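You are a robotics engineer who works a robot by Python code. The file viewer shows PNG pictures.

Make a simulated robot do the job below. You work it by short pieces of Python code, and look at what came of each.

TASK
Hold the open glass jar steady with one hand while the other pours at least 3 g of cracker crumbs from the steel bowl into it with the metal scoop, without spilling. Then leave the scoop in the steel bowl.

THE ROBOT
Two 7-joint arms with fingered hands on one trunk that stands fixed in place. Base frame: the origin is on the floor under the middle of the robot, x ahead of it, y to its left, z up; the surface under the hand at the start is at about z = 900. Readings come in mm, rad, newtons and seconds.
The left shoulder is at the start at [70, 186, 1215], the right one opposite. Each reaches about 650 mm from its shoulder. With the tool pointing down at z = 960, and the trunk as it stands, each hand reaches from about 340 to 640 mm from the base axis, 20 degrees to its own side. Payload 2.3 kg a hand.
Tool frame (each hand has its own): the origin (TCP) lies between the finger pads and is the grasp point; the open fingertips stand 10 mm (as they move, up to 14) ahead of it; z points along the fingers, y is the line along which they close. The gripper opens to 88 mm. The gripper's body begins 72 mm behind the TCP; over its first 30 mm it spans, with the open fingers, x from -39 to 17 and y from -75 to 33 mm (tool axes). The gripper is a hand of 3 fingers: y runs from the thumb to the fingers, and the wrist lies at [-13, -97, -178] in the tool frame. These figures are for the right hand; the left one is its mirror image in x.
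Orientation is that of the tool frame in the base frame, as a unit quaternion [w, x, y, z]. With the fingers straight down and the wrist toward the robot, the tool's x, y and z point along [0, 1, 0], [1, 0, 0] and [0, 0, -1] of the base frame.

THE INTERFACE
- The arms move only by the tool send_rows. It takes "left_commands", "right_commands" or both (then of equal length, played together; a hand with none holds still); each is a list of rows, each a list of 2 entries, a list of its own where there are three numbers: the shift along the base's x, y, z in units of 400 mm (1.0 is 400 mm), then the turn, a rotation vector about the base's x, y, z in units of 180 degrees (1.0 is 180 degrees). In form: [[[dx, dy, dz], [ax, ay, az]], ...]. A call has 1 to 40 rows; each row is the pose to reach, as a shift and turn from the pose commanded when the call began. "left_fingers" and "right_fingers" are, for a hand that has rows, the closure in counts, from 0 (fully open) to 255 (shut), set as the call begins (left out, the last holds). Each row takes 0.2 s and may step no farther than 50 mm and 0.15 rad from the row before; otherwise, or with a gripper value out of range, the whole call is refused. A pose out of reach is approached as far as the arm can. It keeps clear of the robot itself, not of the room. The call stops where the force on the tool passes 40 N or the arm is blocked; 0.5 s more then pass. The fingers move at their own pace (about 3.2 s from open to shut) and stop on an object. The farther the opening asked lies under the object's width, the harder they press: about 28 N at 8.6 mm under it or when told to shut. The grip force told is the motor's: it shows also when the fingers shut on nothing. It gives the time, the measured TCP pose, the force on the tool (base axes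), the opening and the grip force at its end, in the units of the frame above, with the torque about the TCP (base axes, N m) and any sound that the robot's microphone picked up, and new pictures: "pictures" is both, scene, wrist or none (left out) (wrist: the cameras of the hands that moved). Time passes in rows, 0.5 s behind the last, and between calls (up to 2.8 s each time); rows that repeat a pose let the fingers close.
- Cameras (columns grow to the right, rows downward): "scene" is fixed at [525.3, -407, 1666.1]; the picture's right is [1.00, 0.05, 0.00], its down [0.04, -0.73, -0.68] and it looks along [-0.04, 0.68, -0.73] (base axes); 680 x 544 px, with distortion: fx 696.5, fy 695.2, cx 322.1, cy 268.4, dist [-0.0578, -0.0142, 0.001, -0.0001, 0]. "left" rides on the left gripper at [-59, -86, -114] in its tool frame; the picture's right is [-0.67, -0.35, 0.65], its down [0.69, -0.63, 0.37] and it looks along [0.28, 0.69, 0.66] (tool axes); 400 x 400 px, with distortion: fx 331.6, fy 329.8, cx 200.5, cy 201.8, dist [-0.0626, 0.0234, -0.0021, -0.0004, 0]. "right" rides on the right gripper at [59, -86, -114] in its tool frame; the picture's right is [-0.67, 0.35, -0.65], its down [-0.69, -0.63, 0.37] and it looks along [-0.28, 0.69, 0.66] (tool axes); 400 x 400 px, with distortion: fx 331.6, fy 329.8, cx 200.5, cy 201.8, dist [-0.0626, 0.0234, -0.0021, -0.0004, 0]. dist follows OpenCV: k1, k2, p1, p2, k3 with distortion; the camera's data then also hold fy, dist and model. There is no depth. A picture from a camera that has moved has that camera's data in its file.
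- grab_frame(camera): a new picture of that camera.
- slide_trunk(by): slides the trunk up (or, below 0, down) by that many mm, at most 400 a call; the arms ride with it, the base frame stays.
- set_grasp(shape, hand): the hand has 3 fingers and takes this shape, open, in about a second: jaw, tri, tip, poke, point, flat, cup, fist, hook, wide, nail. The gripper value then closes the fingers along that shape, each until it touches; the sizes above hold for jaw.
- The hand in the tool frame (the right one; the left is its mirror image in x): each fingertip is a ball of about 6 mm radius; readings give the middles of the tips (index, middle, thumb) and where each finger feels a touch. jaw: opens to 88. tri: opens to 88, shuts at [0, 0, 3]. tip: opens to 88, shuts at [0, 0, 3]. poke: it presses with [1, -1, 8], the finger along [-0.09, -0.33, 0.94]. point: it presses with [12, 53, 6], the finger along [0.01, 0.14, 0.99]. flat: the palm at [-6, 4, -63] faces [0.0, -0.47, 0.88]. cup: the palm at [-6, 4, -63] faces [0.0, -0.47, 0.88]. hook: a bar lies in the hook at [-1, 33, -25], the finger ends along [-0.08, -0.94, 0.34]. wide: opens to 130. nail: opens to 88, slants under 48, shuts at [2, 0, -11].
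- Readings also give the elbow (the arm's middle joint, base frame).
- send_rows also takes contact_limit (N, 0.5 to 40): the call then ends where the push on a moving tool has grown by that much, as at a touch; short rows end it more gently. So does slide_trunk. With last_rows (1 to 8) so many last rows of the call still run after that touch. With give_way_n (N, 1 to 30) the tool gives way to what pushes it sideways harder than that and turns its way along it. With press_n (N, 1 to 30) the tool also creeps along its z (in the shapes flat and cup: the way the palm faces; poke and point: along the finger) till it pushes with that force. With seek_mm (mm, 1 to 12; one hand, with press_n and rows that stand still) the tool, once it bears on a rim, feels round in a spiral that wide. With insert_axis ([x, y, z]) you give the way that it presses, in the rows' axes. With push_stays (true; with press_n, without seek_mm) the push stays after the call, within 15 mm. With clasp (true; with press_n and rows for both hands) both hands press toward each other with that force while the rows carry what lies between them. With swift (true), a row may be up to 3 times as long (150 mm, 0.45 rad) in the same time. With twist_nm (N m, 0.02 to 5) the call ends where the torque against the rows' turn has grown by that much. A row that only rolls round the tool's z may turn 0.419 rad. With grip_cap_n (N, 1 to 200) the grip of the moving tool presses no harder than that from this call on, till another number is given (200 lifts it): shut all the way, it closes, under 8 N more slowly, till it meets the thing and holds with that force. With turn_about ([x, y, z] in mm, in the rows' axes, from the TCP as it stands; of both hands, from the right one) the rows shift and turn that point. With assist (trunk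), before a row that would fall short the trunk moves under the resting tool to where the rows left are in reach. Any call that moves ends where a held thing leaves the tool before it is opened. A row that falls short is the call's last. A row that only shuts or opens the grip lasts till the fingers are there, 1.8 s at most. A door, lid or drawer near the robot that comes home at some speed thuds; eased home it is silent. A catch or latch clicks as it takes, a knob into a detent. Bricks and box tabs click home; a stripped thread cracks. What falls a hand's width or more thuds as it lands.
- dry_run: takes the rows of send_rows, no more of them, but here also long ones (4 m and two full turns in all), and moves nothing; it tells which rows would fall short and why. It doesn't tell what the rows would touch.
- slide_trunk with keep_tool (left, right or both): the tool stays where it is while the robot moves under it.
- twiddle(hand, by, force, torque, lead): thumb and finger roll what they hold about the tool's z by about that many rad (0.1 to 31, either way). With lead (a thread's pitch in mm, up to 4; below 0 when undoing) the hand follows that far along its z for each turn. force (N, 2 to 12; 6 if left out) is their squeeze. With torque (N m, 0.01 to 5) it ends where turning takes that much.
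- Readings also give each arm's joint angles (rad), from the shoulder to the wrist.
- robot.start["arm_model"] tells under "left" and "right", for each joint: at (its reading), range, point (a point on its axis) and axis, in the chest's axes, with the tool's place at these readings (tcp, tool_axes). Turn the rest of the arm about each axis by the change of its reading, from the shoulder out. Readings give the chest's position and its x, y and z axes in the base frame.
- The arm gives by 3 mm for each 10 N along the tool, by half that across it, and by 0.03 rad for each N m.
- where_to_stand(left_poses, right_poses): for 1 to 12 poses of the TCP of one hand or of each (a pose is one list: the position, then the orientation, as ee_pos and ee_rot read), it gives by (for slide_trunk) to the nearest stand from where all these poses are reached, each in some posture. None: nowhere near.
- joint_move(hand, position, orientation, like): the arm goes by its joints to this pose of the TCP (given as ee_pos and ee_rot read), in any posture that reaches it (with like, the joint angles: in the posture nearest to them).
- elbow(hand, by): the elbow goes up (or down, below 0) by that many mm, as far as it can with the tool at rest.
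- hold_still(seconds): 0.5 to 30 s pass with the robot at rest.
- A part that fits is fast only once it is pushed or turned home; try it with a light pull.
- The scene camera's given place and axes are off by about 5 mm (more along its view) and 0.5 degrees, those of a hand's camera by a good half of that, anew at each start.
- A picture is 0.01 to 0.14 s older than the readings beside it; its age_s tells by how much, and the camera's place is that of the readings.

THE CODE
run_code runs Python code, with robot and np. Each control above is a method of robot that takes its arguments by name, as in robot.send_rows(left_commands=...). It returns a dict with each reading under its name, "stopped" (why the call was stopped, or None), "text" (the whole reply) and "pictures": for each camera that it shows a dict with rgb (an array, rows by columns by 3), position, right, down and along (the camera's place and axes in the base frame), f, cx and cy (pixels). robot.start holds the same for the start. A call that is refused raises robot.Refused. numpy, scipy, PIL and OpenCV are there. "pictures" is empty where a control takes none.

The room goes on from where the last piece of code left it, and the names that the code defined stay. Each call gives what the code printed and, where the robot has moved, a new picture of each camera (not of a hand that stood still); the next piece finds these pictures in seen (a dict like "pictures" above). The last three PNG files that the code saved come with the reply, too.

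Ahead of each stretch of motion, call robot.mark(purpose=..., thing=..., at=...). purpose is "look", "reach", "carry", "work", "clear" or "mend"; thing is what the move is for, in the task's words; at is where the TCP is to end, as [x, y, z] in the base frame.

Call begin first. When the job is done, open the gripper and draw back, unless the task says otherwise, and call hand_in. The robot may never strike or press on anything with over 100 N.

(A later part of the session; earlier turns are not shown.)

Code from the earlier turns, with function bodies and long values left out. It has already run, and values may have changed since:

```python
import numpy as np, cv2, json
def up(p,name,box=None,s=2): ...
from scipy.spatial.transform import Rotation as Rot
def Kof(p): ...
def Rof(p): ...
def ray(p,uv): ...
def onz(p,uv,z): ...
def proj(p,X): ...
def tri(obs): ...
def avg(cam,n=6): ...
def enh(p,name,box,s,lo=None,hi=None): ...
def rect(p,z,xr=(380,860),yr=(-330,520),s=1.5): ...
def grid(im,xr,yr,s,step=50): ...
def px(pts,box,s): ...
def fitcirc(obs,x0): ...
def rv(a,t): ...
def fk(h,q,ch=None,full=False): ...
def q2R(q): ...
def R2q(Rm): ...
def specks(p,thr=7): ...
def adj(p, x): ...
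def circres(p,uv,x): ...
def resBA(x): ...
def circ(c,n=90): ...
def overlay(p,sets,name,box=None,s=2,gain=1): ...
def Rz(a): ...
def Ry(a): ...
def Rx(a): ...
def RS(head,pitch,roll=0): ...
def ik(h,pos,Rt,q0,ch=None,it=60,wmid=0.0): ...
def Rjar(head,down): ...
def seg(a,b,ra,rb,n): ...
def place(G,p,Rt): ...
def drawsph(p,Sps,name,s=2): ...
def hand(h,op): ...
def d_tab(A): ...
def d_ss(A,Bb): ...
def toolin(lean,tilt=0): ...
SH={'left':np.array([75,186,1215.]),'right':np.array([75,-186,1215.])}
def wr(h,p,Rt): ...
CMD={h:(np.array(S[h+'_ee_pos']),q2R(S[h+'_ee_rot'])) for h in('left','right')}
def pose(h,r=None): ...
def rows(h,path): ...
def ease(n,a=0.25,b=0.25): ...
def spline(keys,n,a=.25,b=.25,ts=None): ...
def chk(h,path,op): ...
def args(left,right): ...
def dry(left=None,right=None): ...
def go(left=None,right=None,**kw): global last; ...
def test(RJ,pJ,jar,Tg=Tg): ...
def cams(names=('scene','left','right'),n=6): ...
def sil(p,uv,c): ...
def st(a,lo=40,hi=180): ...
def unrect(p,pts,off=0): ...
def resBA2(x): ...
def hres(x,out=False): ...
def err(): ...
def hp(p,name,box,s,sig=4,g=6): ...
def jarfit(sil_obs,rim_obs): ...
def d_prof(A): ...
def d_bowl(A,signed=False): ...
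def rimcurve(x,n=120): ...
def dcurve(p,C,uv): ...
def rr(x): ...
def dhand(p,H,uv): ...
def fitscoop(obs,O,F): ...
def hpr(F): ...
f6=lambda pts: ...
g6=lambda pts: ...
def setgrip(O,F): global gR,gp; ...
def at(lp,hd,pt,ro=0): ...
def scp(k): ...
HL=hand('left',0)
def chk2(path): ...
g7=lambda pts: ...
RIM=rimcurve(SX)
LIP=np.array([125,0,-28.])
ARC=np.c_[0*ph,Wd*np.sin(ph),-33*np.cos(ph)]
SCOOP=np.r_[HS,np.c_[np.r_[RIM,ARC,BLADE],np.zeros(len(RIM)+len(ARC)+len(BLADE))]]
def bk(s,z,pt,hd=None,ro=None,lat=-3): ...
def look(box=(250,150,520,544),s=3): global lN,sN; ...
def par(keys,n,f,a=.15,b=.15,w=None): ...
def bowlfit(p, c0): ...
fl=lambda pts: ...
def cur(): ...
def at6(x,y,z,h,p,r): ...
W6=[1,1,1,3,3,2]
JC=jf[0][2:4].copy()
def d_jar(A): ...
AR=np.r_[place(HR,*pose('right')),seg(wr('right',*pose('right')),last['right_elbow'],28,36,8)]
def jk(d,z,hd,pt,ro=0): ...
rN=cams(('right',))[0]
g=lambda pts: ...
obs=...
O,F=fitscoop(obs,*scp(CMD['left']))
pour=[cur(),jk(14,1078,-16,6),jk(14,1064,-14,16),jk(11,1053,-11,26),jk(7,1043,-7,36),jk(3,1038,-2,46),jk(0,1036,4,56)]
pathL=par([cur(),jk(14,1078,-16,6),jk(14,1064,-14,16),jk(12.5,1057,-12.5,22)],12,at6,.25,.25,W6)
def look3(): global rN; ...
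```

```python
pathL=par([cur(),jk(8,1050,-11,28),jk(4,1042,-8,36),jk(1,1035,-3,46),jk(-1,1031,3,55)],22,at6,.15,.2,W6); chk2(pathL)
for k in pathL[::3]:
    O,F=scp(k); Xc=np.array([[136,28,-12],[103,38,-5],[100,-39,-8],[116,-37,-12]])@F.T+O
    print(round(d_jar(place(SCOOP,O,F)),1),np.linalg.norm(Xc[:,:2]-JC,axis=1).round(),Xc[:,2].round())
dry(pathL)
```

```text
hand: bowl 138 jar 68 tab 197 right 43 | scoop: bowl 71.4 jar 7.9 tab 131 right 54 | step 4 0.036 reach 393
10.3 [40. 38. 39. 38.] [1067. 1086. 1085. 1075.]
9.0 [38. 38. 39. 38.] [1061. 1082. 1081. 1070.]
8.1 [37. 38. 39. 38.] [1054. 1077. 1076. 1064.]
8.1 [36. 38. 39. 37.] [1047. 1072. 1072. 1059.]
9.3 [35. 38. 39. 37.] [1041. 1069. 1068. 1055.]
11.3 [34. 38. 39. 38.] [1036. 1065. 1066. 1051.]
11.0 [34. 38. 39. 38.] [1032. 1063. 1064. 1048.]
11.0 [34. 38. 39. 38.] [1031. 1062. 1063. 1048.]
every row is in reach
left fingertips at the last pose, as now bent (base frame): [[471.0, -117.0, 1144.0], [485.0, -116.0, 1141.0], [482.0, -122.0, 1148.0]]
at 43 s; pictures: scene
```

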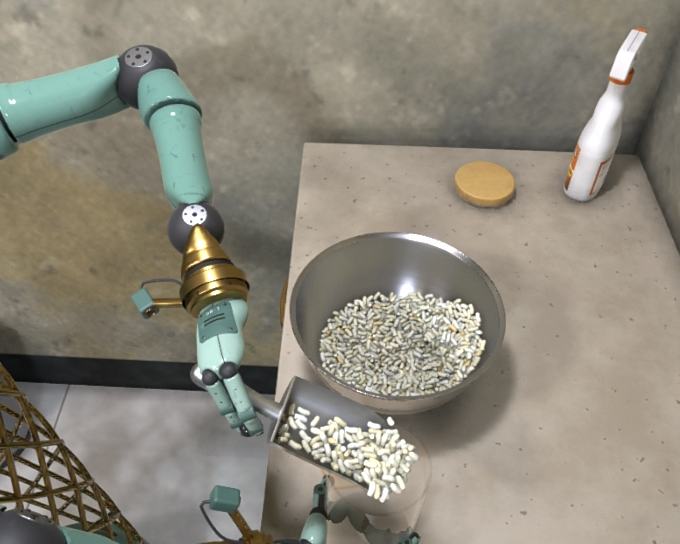

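```python
robot.mark(purpose='work',thing='pour cracker crumbs into glass jar',at=pathL[-1][0].tolist())
go(pathL); err(); look3()
```

```text
clock: 48.2
left_ee_pos: [478.1, -118.8, 1145.8]
left_ee_rot: [0.203, 0.923, 0.319, -0.073]
left_wrist_force: [0.1, 0.6, -1.0]
left_wrist_torque: [-0.02, 0.06, 0.03]
left_gripper_width: 0.3
left_gripper_force: 27.8
left_shape: jaw
left_fingertips: [[-3.9, -6.8, 0.7], [8.9, -0.1, 1.7], [0.9, 4.8, -2.0]]
left_touch: [[-7.6, 9.7, -42.5], -, [1.7, -5.3, -28.1]]
left_joint angles: [2.243, -0.089, 0.628, 1.216, 0.67, -0.401, -1.038]
left_elbow: [256.8, 151.2, 1343.7]
right_ee_pos: [562.1, -101.4, 965.7]
right_ee_rot: [-0.284, 0.689, 0.352, 0.566]
right_wrist_force: [-0.3, 1.3, 0.5]
right_wrist_torque: [0.0, -0.13, -0.02]
right_gripper_width: 96.7
right_gripper_force: 14.3
right_shape: wide
right_fingertips: [[4.4, 49.6, 1.4], [-8.6, 49.0, 4.1], [1.3, -58.9, -2.9]]
right_touch: [[6.2, 44.9, -9.7], [-9.3, 45.0, 3.6], [3.1, -42.4, -30.9]]
right_joint angles: [1.485, 0.302, 0.45, 1.306, -0.567, 1.04, 1.176]
right_elbow: [289.7, -246.6, 1174.7]
left joints allow a turn about the tool's z of: [0.524, -0.349]
trunk travel left (down, up): [-773.0, 67.0]
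chest position: [8.5, -0.9, 1216.1]
chest axes: [[1.0, 0.0, -0.0062], [0.0, 1.0, 0.0008], [0.0062, -0.0008, 1.0]]
left [-2.07  0.56  1.08] [ 0.07 -0.18  0.17]
right [-2.02 -4.09  1.28] [-0.01 -0.21 -0.21]
at 48 s; pictures: scene, left, l.png, s.png, r.png
```

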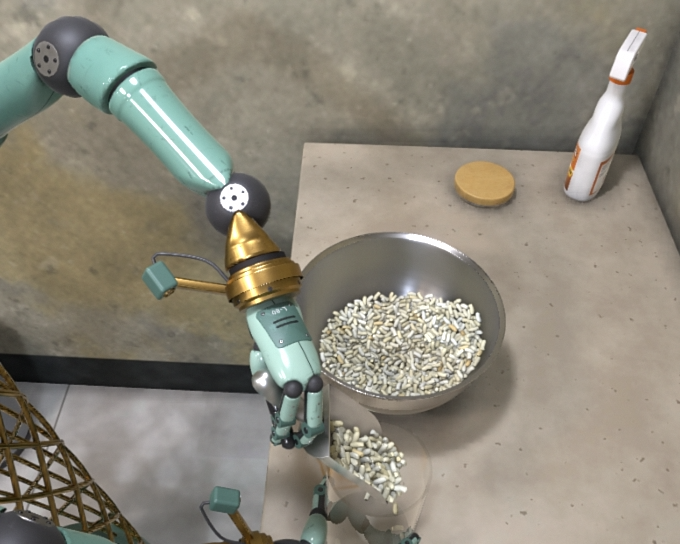

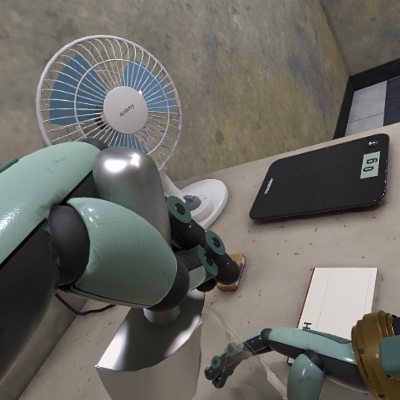

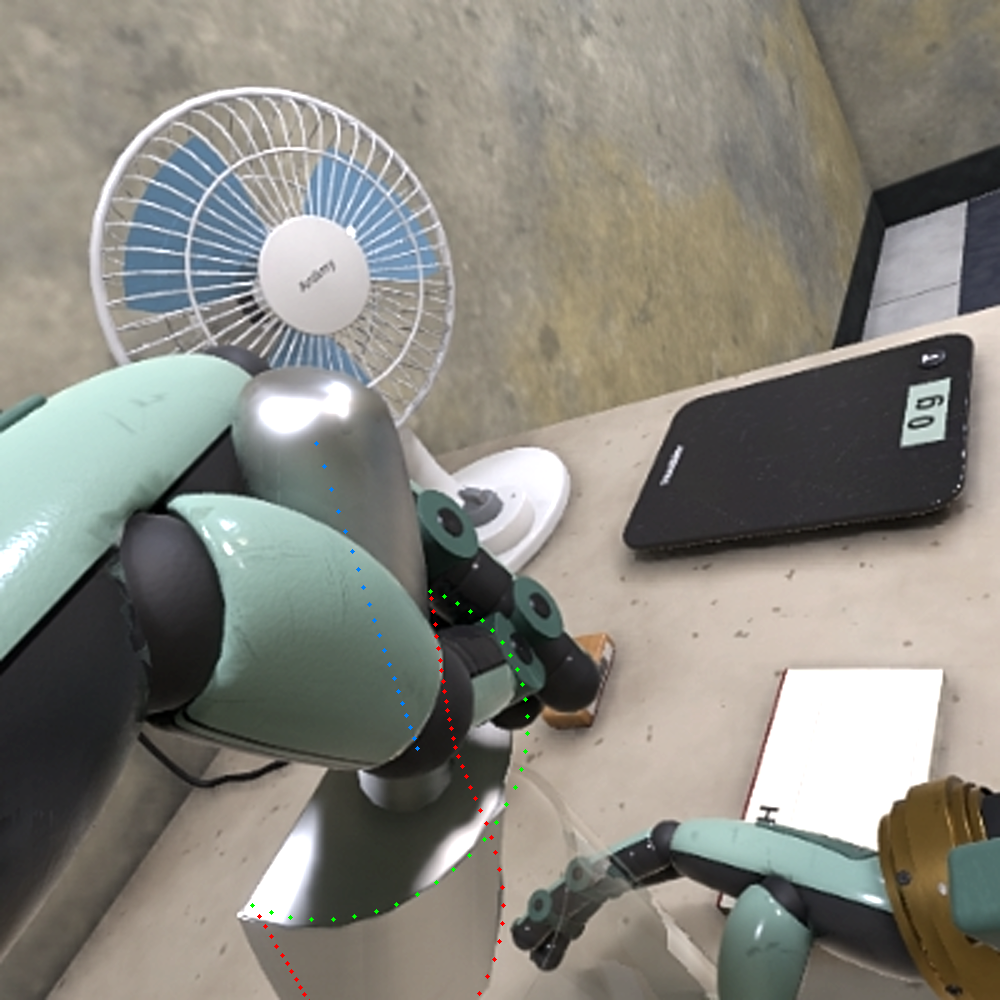

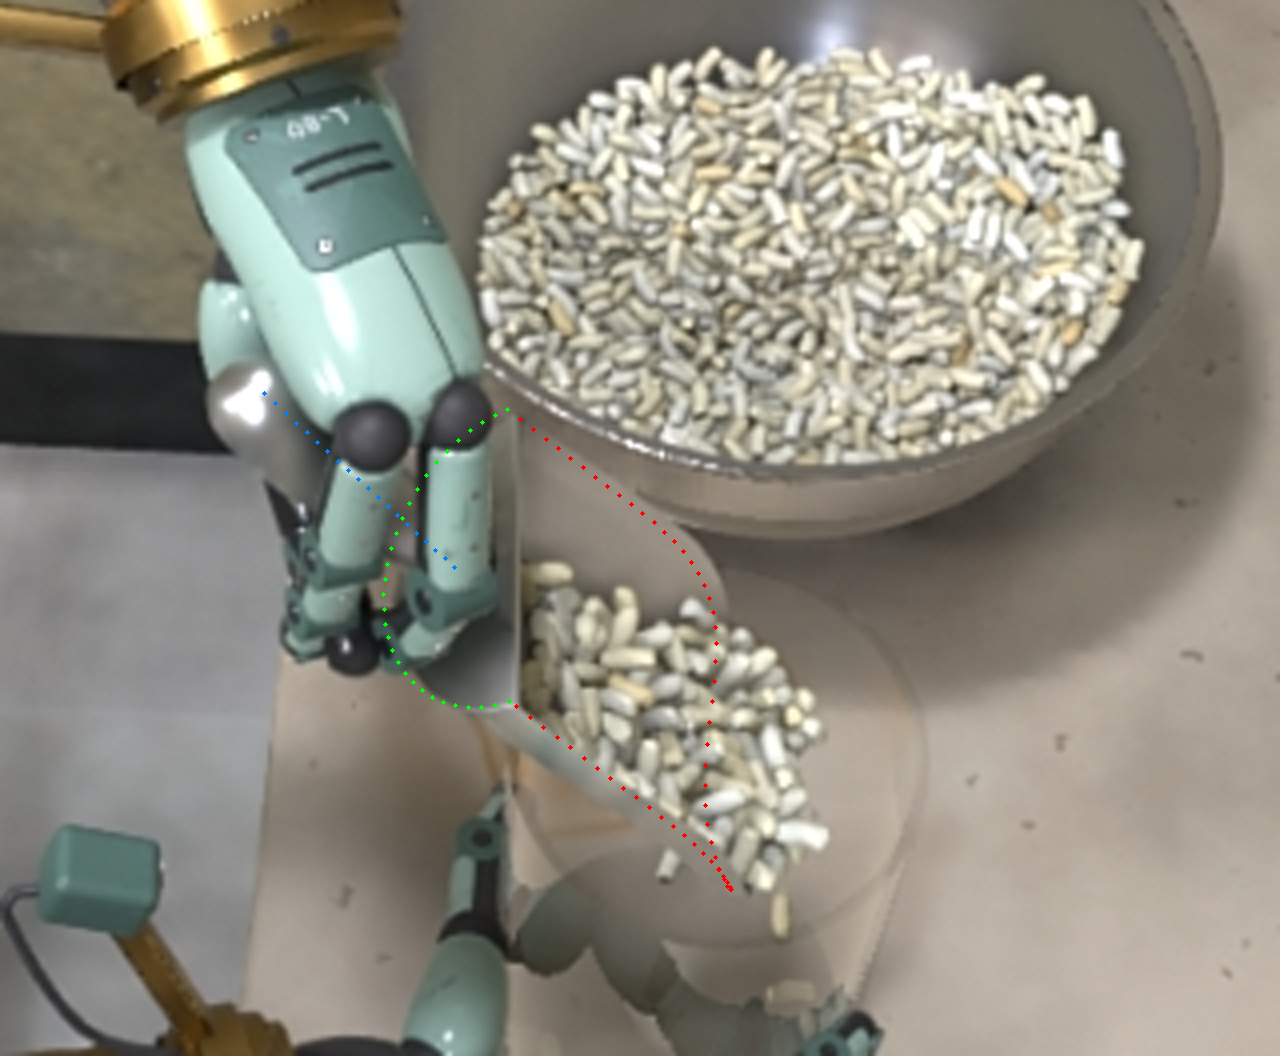

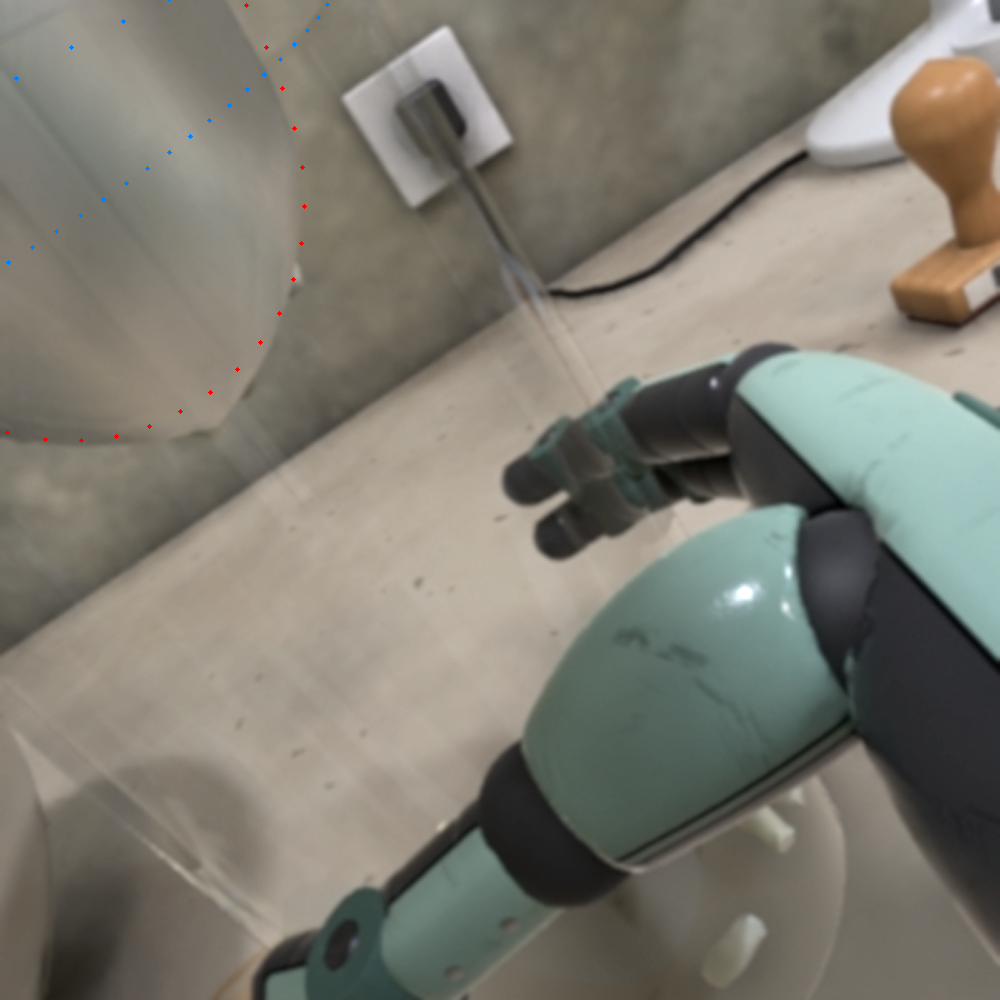

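```python
g=lambda pts:px(pts,(200,280),4)
obs=[('h',lN,fl([(232,420),(250,382),(305,365),(355,378),(395,425),(418,505),(428,590),(240,480)]),.6),('c2',lN,fl([(236,915)]),.8),('top',lN,fl([(328,771)]),.8),('rim',lN,fl([(270,998)]),.6),
('c2',sN,g([(515,412)]),1),('c1',sN,g([(517,705)]),1),('h',sN,g([(207,405),(240,455)]),.4),('rim',sN,g([(600,465),(670,515),(600,765),(680,820)]),.6),('rim',rN,fl([(240,15),(285,120),(300,220),(270,340),(120,443),(20,437)]),.6)]
O,F=fitscoop(obs,*scp(CMD['left'])); print(O,hpr(F),O+F@LIP,'was',scp(CMD['left'])[0],hpr(scp(CMD['left'])[1]))
setgrip(O,F)
for hd,pt,ro in ((10,70,-20),(0,72,-35),(10,76,-35),(0,76,-45),(-5,76,-55),(-10,78,-65),(20,80,-30)):
    best=max((d_jar(place(SCOOP,*scp(at([JC[0]+dx,JC[1]+dy,1008],hd,pt,ro)))),dx,dy) for dx in range(-20,12,2) for dy in range(-24,12,2))
    k=at([JC[0]+best[1],JC[1]+best[2],1008],hd,pt,ro)
    print(hd,pt,ro,np.round(best,1),round(np.linalg.norm(wr('left',*k)-SH['left'])),'g',RS(hd,pt,ro).T@[0,0,-1],round(d_jar(place(HL,*k))),robot.dry_run(**args([k],None))['text'].split('\n')[0])
```

```text
res [ 0.4  0.8  0.2 -0.   0.  -0.  -0.2 -0.  -0.4  0.2 -0.7  0.1  3.   1.2
 -1.  -0.7  0.4  0.3  0.1  0.8  0.7  0.   0.1  0.2  0.2  0.7  0.7  0.6
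  0.7  0.3  0.3]
[ 511.8   -97.61 1147.82] [ 4.29 54.11  3.07] [ 562.16  -92.33 1030.15] was [ 509.7   -98.68 1149.45] [ 3. 55.  0.]
10 70 -20 [ 8.4 -2.  -8. ] 397 g [ 0.94  0.12 -0.32] 66 every row is in reach
0 72 -35 [  7.6  -4.  -14. ] 390 g [ 0.95  0.18 -0.25] 69 every row is in reach
10 76 -35 [  8.3  -6.  -16. ] 395 g [ 0.97  0.14 -0.2 ] 71 every row is in reach
0 76 -45 [  7.6  -6.  -18. ] 390 g [ 0.97  0.17 -0.17] 72 every row is in reach
-5 76 -55 [  7.3  -2.  -18. ] 385 g [ 0.97  0.2  -0.14] 73 every row is in reach
-10 78 -65 [  7.3  -4.  -22. ] 387 g [ 0.98  0.19 -0.09] 74 every row is in reach
20 80 -30 [  8.6  -6.  -14. ] 408 g [ 0.98  0.09 -0.15] 72 every row is in reach
at 48 s; pictures: scene
```

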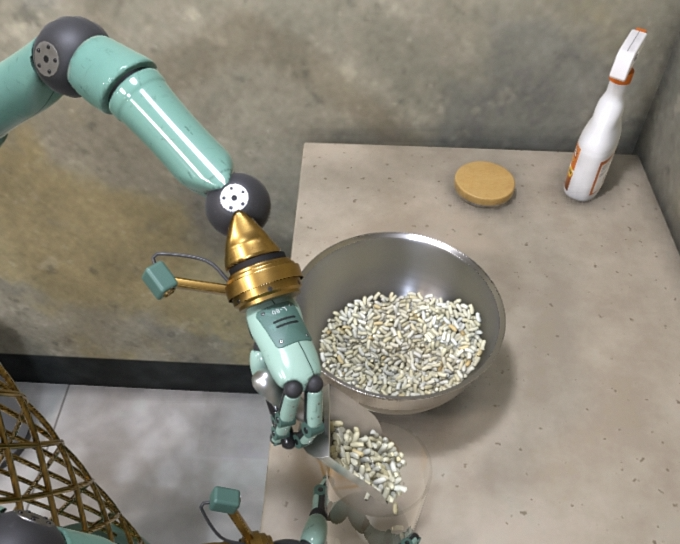

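```python
def centred(z,hd,pt,ro):
    best=max((d_jar(place(SCOOP,*scp(at([JC[0]+dx,JC[1]+dy,z],hd,pt,ro))))-0.02*dx,dx,dy) for dx in range(-14,10,1) for dy in range(-20,6,1))
    print(best); return (JC[0]+best[1],JC[1]+best[2],z,hd,pt,ro)
pathL=par([cur(),centred(1018,9,62,-5),centred(1011,15,72,-18),centred(1010,20,80,-29)],16,at6,.15,.25,W6); chk2(pathL); dry(pathL)
robot.mark(purpose='work',thing='pour cracker crumbs into glass jar',at=pathL[-1][0].tolist())
go(pathL); err(); look3()
```

```text
(np.float64(9.642840104811743), -4, -3)
(np.float64(9.057444238610751), -8, -11)
(np.float64(9.044076473861875), -10, -18)
hand: bowl 171 jar 69 tab 232 right 81 | scoop: bowl 68.0 jar 8.5 tab 109 right 39 | step 6 0.077 reach 408
every row is in reach
left fingertips at the last pose, as now bent (base frame): [[533.0, -140.0, 1154.0], [540.0, -131.0, 1144.0], [545.0, -134.0, 1153.0]]
clock: 53.7
left_ee_pos: [539.5, -135.9, 1152.1]
left_ee_rot: [0.287, 0.66, 0.661, -0.211]
left_wrist_force: [0.1, -0.4, -0.8]
left_wrist_torque: [-0.07, -0.01, -0.02]
left_gripper_width: 0.3
left_gripper_force: 27.8
left_shape: jaw
left_fingertips: [[-4.2, -5.7, -0.1], [8.9, -0.1, 1.7], [0.9, 4.8, -2.0]]
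left_touch: [[-6.4, 9.6, -42.7], -, [-8.0, -10.6, -59.7]]
left_joint angles: [2.161, -0.208, 0.705, 1.056, -1.012, -0.239, 1.463]
left_elbow: [261.4, 126.1, 1323.5]
right_ee_pos: [562.0, -101.4, 965.7]
right_ee_rot: [-0.283, 0.689, 0.351, 0.568]
right_wrist_force: [-0.5, 1.2, 0.9]
right_wrist_torque: [-0.01, -0.17, 0.01]
right_gripper_width: 96.7
right_gripper_force: 14.6
right_shape: wide
right_fingertips: [[6.8, 48.3, 0.5], [-8.6, 49.0, 4.1], [0.0, -58.2, -3.8]]
right_touch: [[6.1, 45.5, -9.5], [-9.1, 44.8, 4.2], [3.1, -41.8, -30.9]]
right_joint angles: [1.482, 0.302, 0.45, 1.306, -0.569, 1.045, 1.175]
right_elbow: [288.7, -247.7, 1178.4]
left joints allow a turn about the tool's z of: [0.349, -0.524]
trunk travel left (down, up): [-773.0, 67.0]
chest position: [8.8, -1.4, 1216.1]
chest axes: [[1.0, 0.0, -0.0065], [0.0, 1.0, 0.0012], [0.0065, -0.0012, 1.0]]
left [-2.56  0.05  0.51] [ 0.17  0.11 -0.16]
right [-2.12 -4.09  1.28] [ 0.06 -0.37 -0.42]
at 54 s; pictures: scene, left, l.png, s.png, r.png
```

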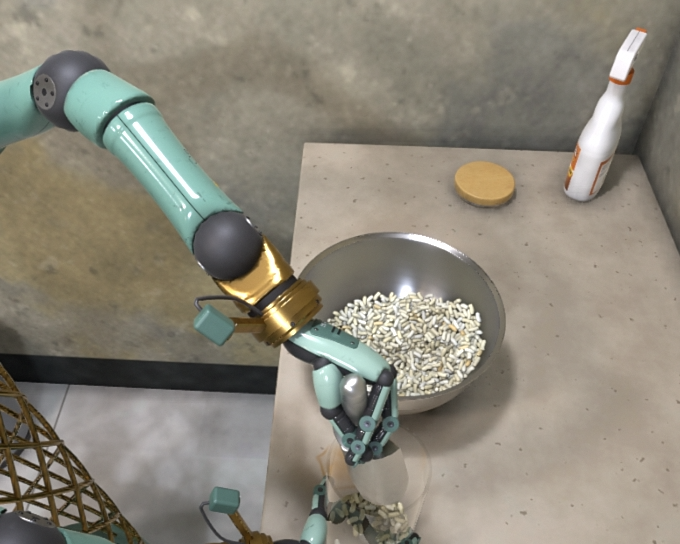

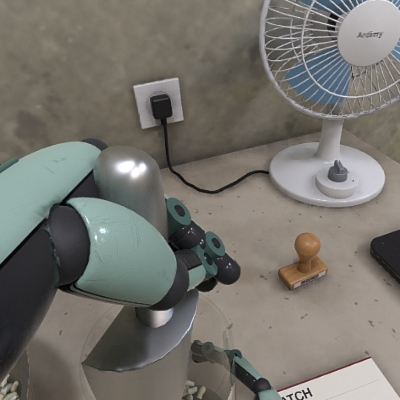

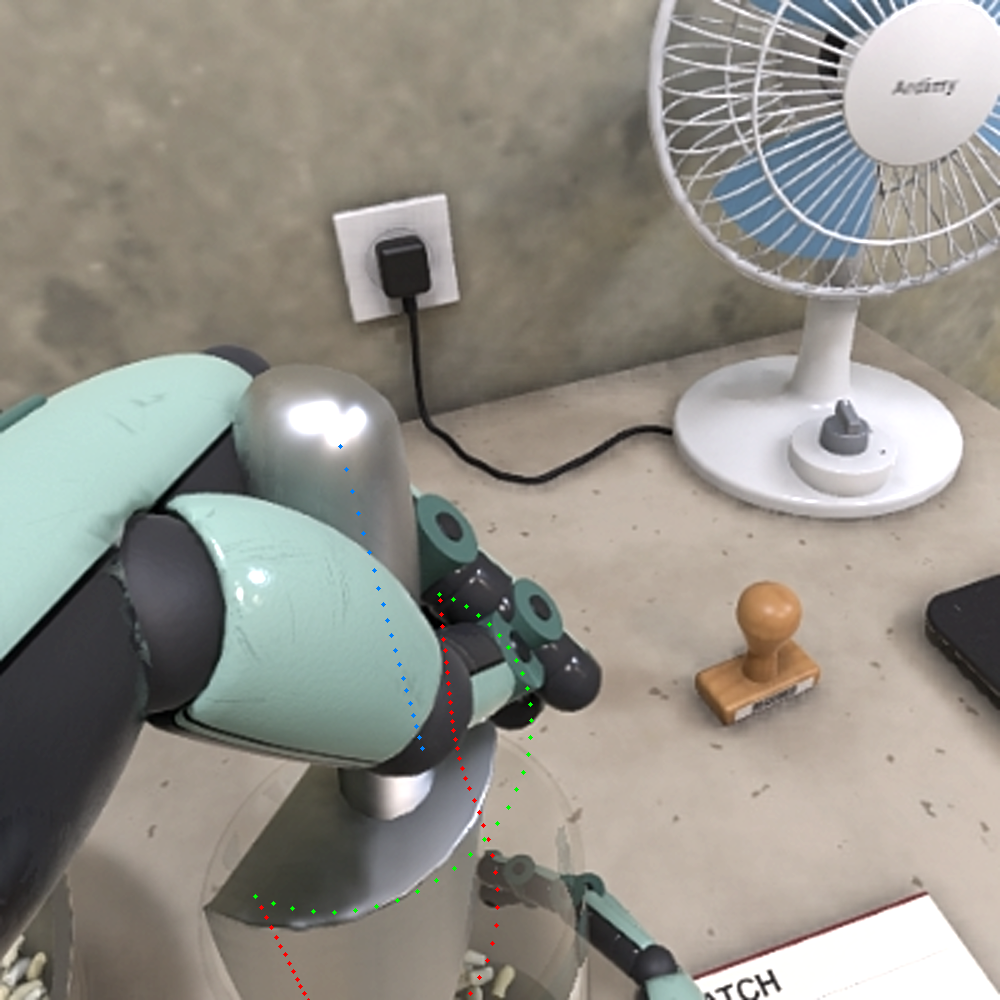

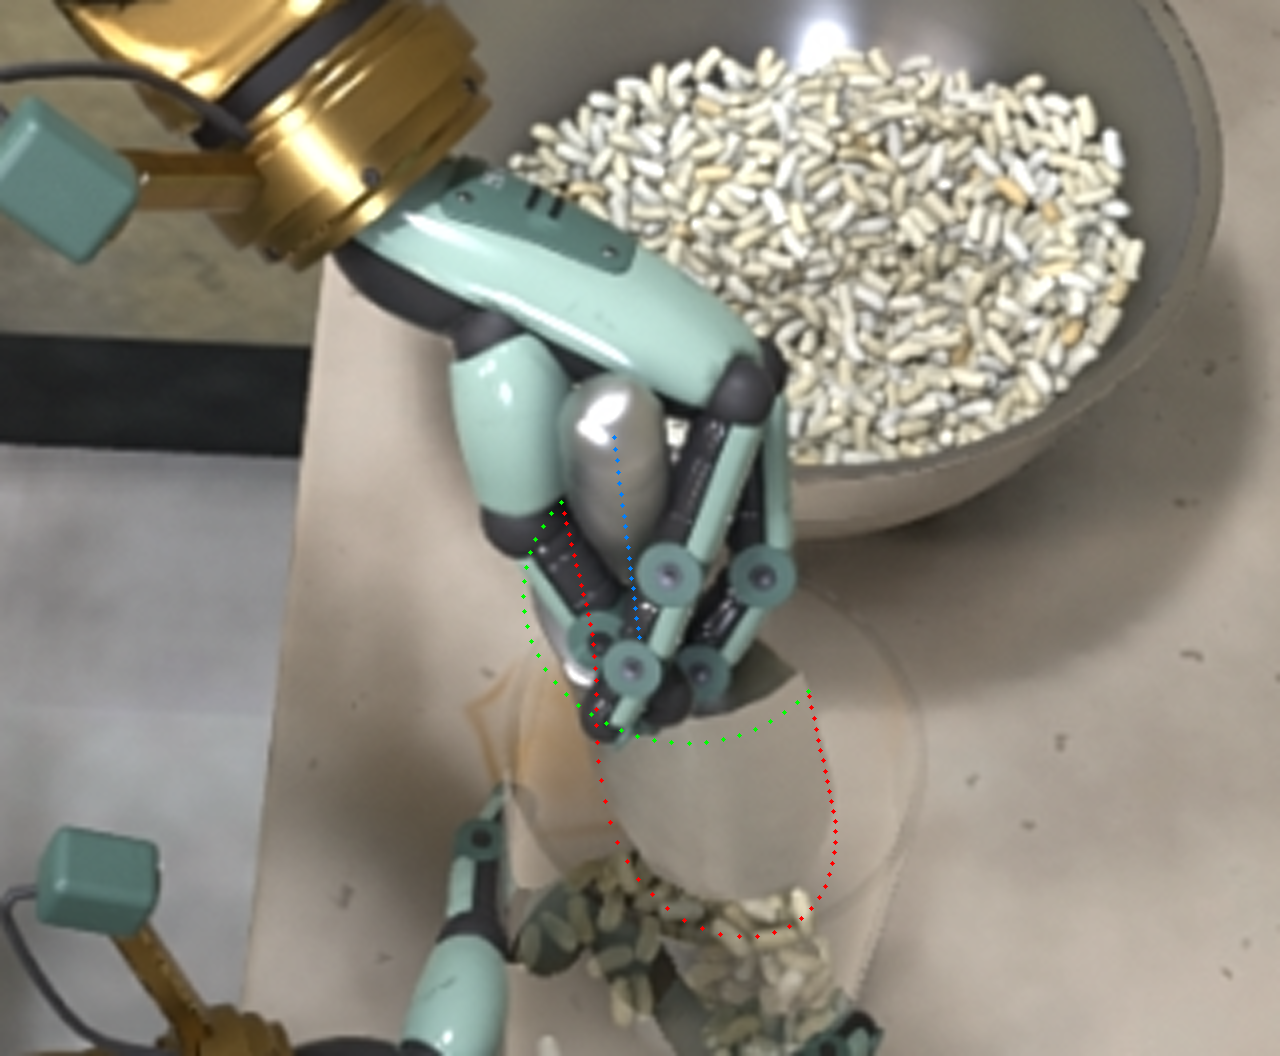

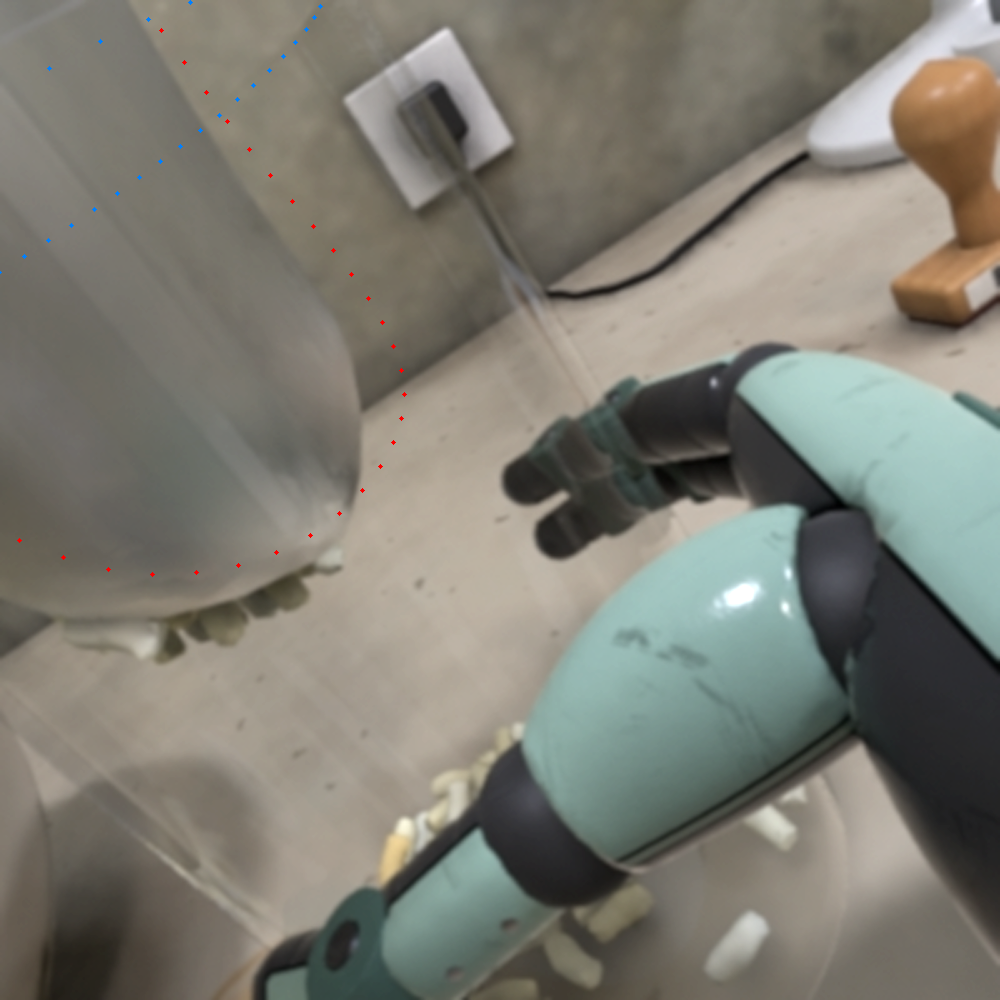

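```python
obs=[('h',lN,fl([(234,420),(255,380),(310,364),(360,377),(398,420),(415,505),(420,590),(245,485)]),.6),('c2',lN,fl([(204,908)]),.8),('top',lN,fl([(309,766)]),.8),('rim',lN,fl([(232,998)]),.6),
('c1',sN,g([(800,672)]),1),('h',sN,g([(560,425),(667,440),(610,373)]),.4),('rim',sN,g([(828,780),(835,840),(730,898),(660,868)]),.6),('rim',rN,fl([(135,10),(220,155),(320,295),(360,420),(260,590),(120,620)]),.6)]
O,F=fitscoop(obs,*scp(CMD['left'])); print(O,hpr(F),O+F@LIP,'g',F.T@[0,0,-1],d_jar(place(SCOOP,O,F)))
enh(sN,'s.png',(310,474,440,544),10,20,230)
overlay(sN,[circ([556,-97.4,905,45],60)],'a.png',(310,474,440,544),8)
enh(rN,'r.png',(0,180,360,400),4,40,220)
```

```text
res [ 0.   0.5  0.4  0.6  0.8  0.5  0.2 -0.7 -0.3 -1.1 -0.5  0.2  3.8 -1.5
  0.5  0.1 -0.1 -0.1 -0.4  0.9  1.7  0.2  0.6  2.5  1.2  1.   0.4  1.4
  0.1]
[ 546.99  -94.84 1136.89] [ 28.98  78.91 -15.25] [ 548.4  -102.48 1009.03] g [ 0.98  0.05 -0.19] 3.235788543294726
at 54 s; pictures: s.png, a.png, r.png
```

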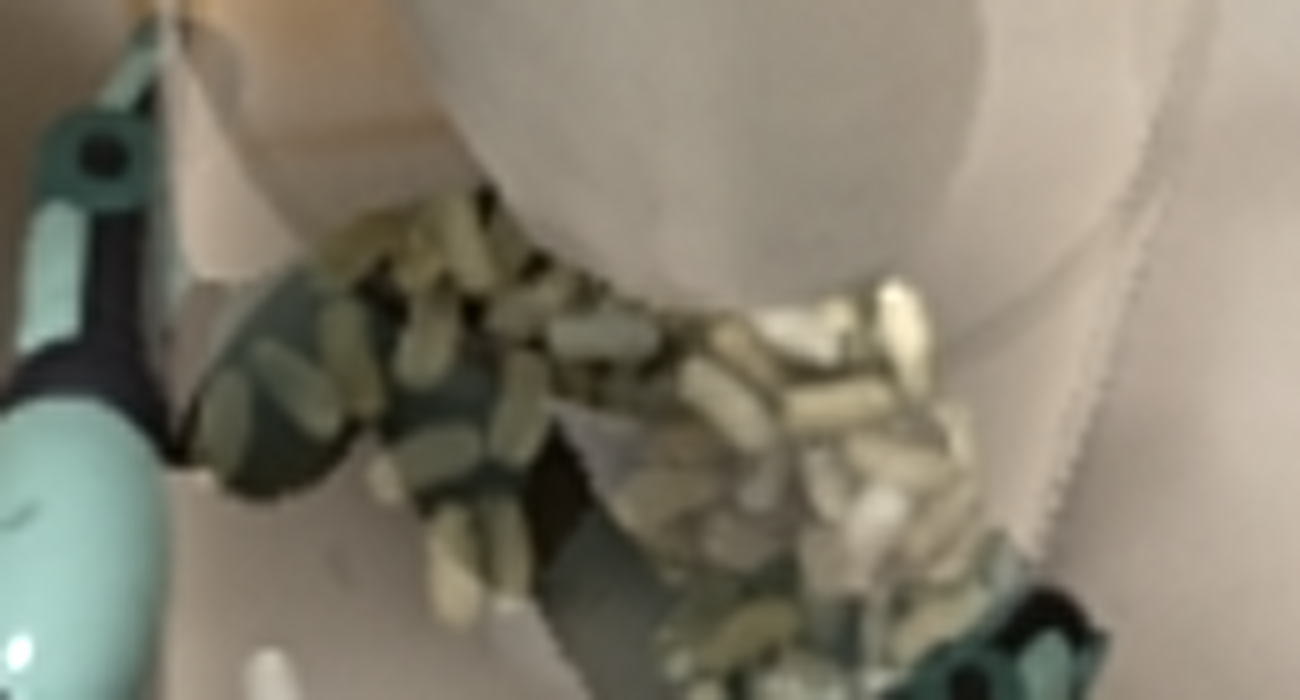

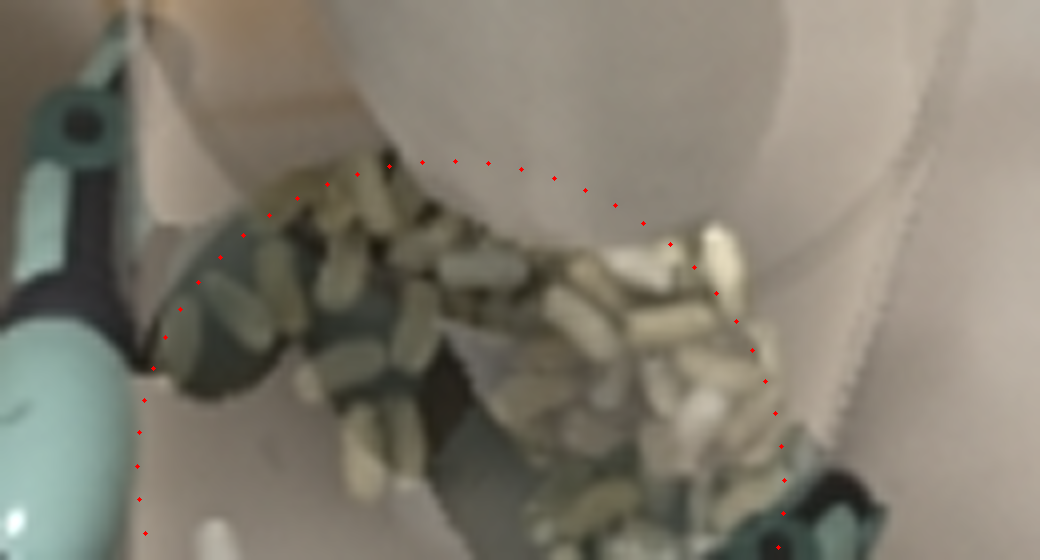

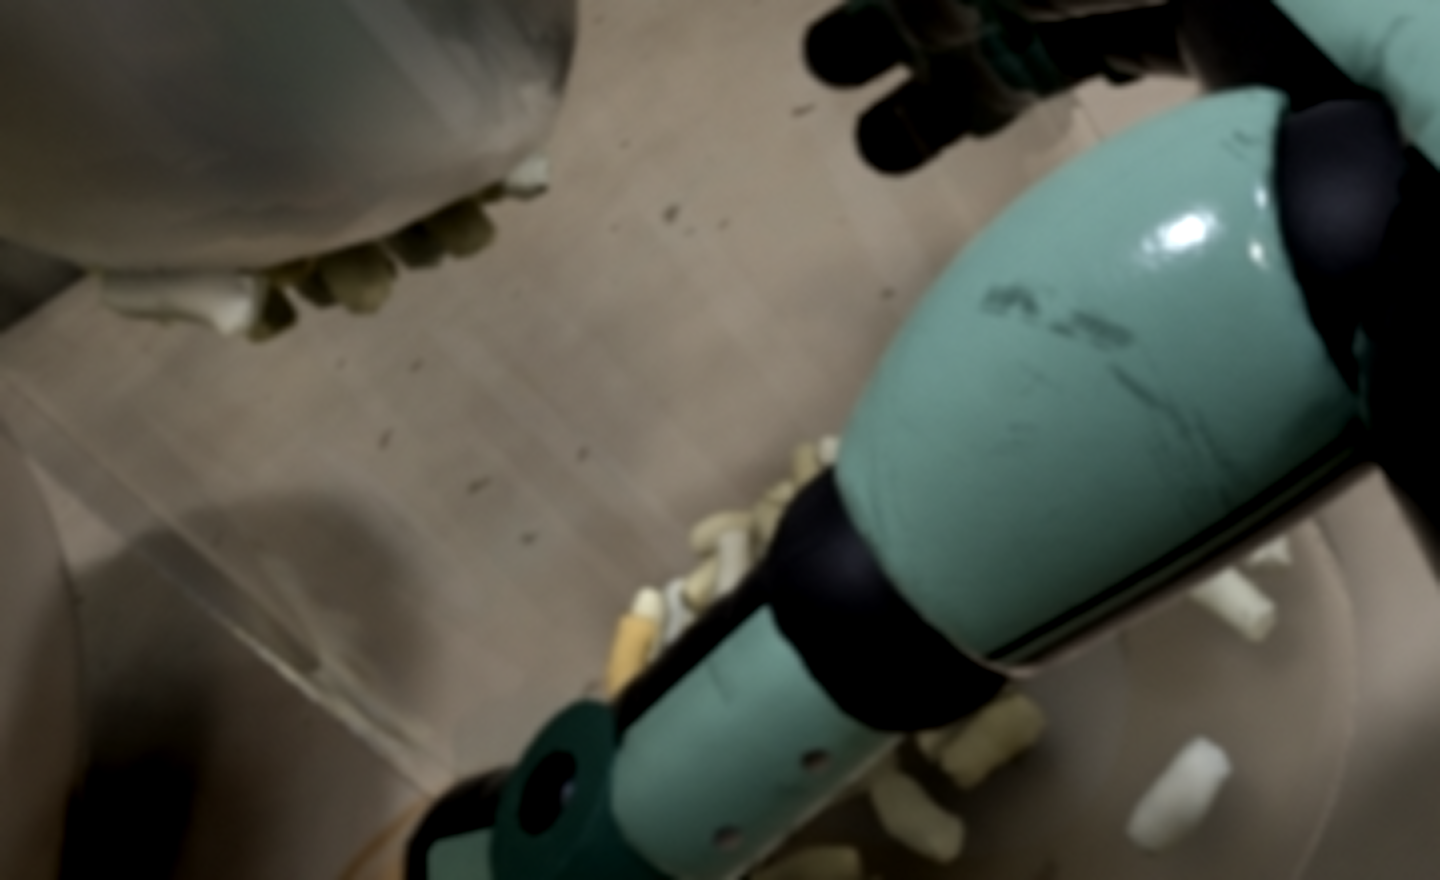

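```python
setgrip(O,F)
def atF(lp,F):
    O=np.array(lp,float)-F@LIP; return O+F@gp,F@gR
def FF(face,pt,yw): return Rz(face)@Ry(pt)@Rz(-yw)
def centF(z,F):
    best=max((d_jar(place(SCOOP,*scp(atF([JC[0]+dx,JC[1]+dy,z],F)))),dx,dy) for dx in range(-24,10,1) for dy in range(-30,6,1))
    k=atF([JC[0]+best[1],JC[1]+best[2],z],F); print(np.round(best,1),F.T@[0,0,-1],round(np.linalg.norm(wr('left',*k)-SH['left']))); return k
print(Rot.from_matrix(F).as_euler('ZYZ',degrees=True))
pathL=spline([CMD['left'],centF(1009,FF(53,87,3)),centF(1009,FF(62,96,3))],10); chk2(pathL); dry(pathL)
```

```text
[44.51 79.31 -2.95]
[  9. -11. -19.] [ 1.    0.05 -0.05] 417
[  8.8 -11.  -27. ] [0.99 0.05 0.1 ] 417
hand: bowl 150 jar 73 tab 237 right 128 | scoop: bowl 73.6 jar 3.6 tab 108 right 34 | step 5 0.056 reach 418
every row is in reach
left fingertips at the last pose, as now bent (base frame): [[565.0, -124.0, 1158.0], [568.0, -117.0, 1146.0], [574.0, -116.0, 1154.0]]
at 54 s; pictures: scene
```

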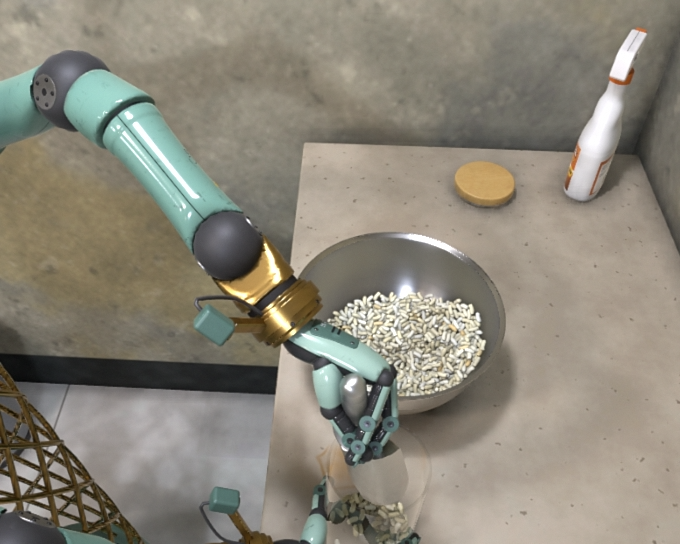

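```python
pathL=spline([CMD['left'],atF([JC[0]-8,JC[1]-14,1009],FF(53,87,3)),atF([JC[0]-7,JC[1]-19,1009],FF(62,96,3))],9); chk2(pathL)
robot.mark(purpose='work',thing='pour cracker crumbs into glass jar',at=pathL[-1][0].tolist())
go(pathL); err(); look3()
```

```text
hand: bowl 147 jar 73 tab 237 right 128 | scoop: bowl 73.4 jar 3.6 tab 108 right 40 | step 7 0.063 reach 418
clock: 56.5
left_ee_pos: [573.0, -111.2, 1153.4]
left_ee_rot: [0.334, 0.493, 0.746, -0.297]
left_wrist_force: [0.2, 0.0, -1.0]
left_wrist_torque: [-0.03, -0.03, 0.02]
left_gripper_width: 0.3
left_gripper_force: 27.8
left_shape: jaw
left_fingertips: [[-4.2, -5.7, -0.1], [8.9, -0.1, 1.7], [0.7, 4.6, -1.2]]
left_touch: [[-6.4, 8.3, -43.0], -, [-8.3, -11.0, -57.9]]
left_joint angles: [2.133, -0.237, 0.581, 0.963, -0.871, -0.258, 1.78]
left_elbow: [264.9, 119.7, 1318.0]
right_ee_pos: [561.7, -101.5, 965.5]
right_ee_rot: [-0.284, 0.689, 0.351, 0.567]
right_wrist_force: [0.4, 0.5, 0.4]
right_wrist_torque: [0.01, -0.14, 0.01]
right_gripper_width: 96.7
right_gripper_force: 13.9
right_shape: wide
right_fingertips: [[6.8, 48.3, 0.5], [-8.6, 49.0, 4.1], [0.0, -58.2, -3.8]]
right_touch: [[6.5, 45.7, -9.6], [-8.8, 45.6, 3.4], [1.5, -41.7, -31.2]]
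right_joint angles: [1.484, 0.302, 0.45, 1.307, -0.569, 1.045, 1.175]
right_elbow: [290.2, -244.9, 1172.5]
left joints allow a turn about the tool's z of: [1.222, -0.349]
trunk travel left (down, up): [-773.0, 67.0]
chest position: [8.8, -1.4, 1216.1]
chest axes: [[1.0, 0.0, -0.0065], [0.0, 1.0, 0.0012], [0.0065, -0.0012, 1.0]]
left [-3.08  0.44 -0.2 ] [-0.02 -0.02 -0.02]
right [-2.42 -4.19  1.08] [ 0.1  -0.25 -0.32]
at 58 s; pictures: scene, left, l.png, s.png, r.png
```

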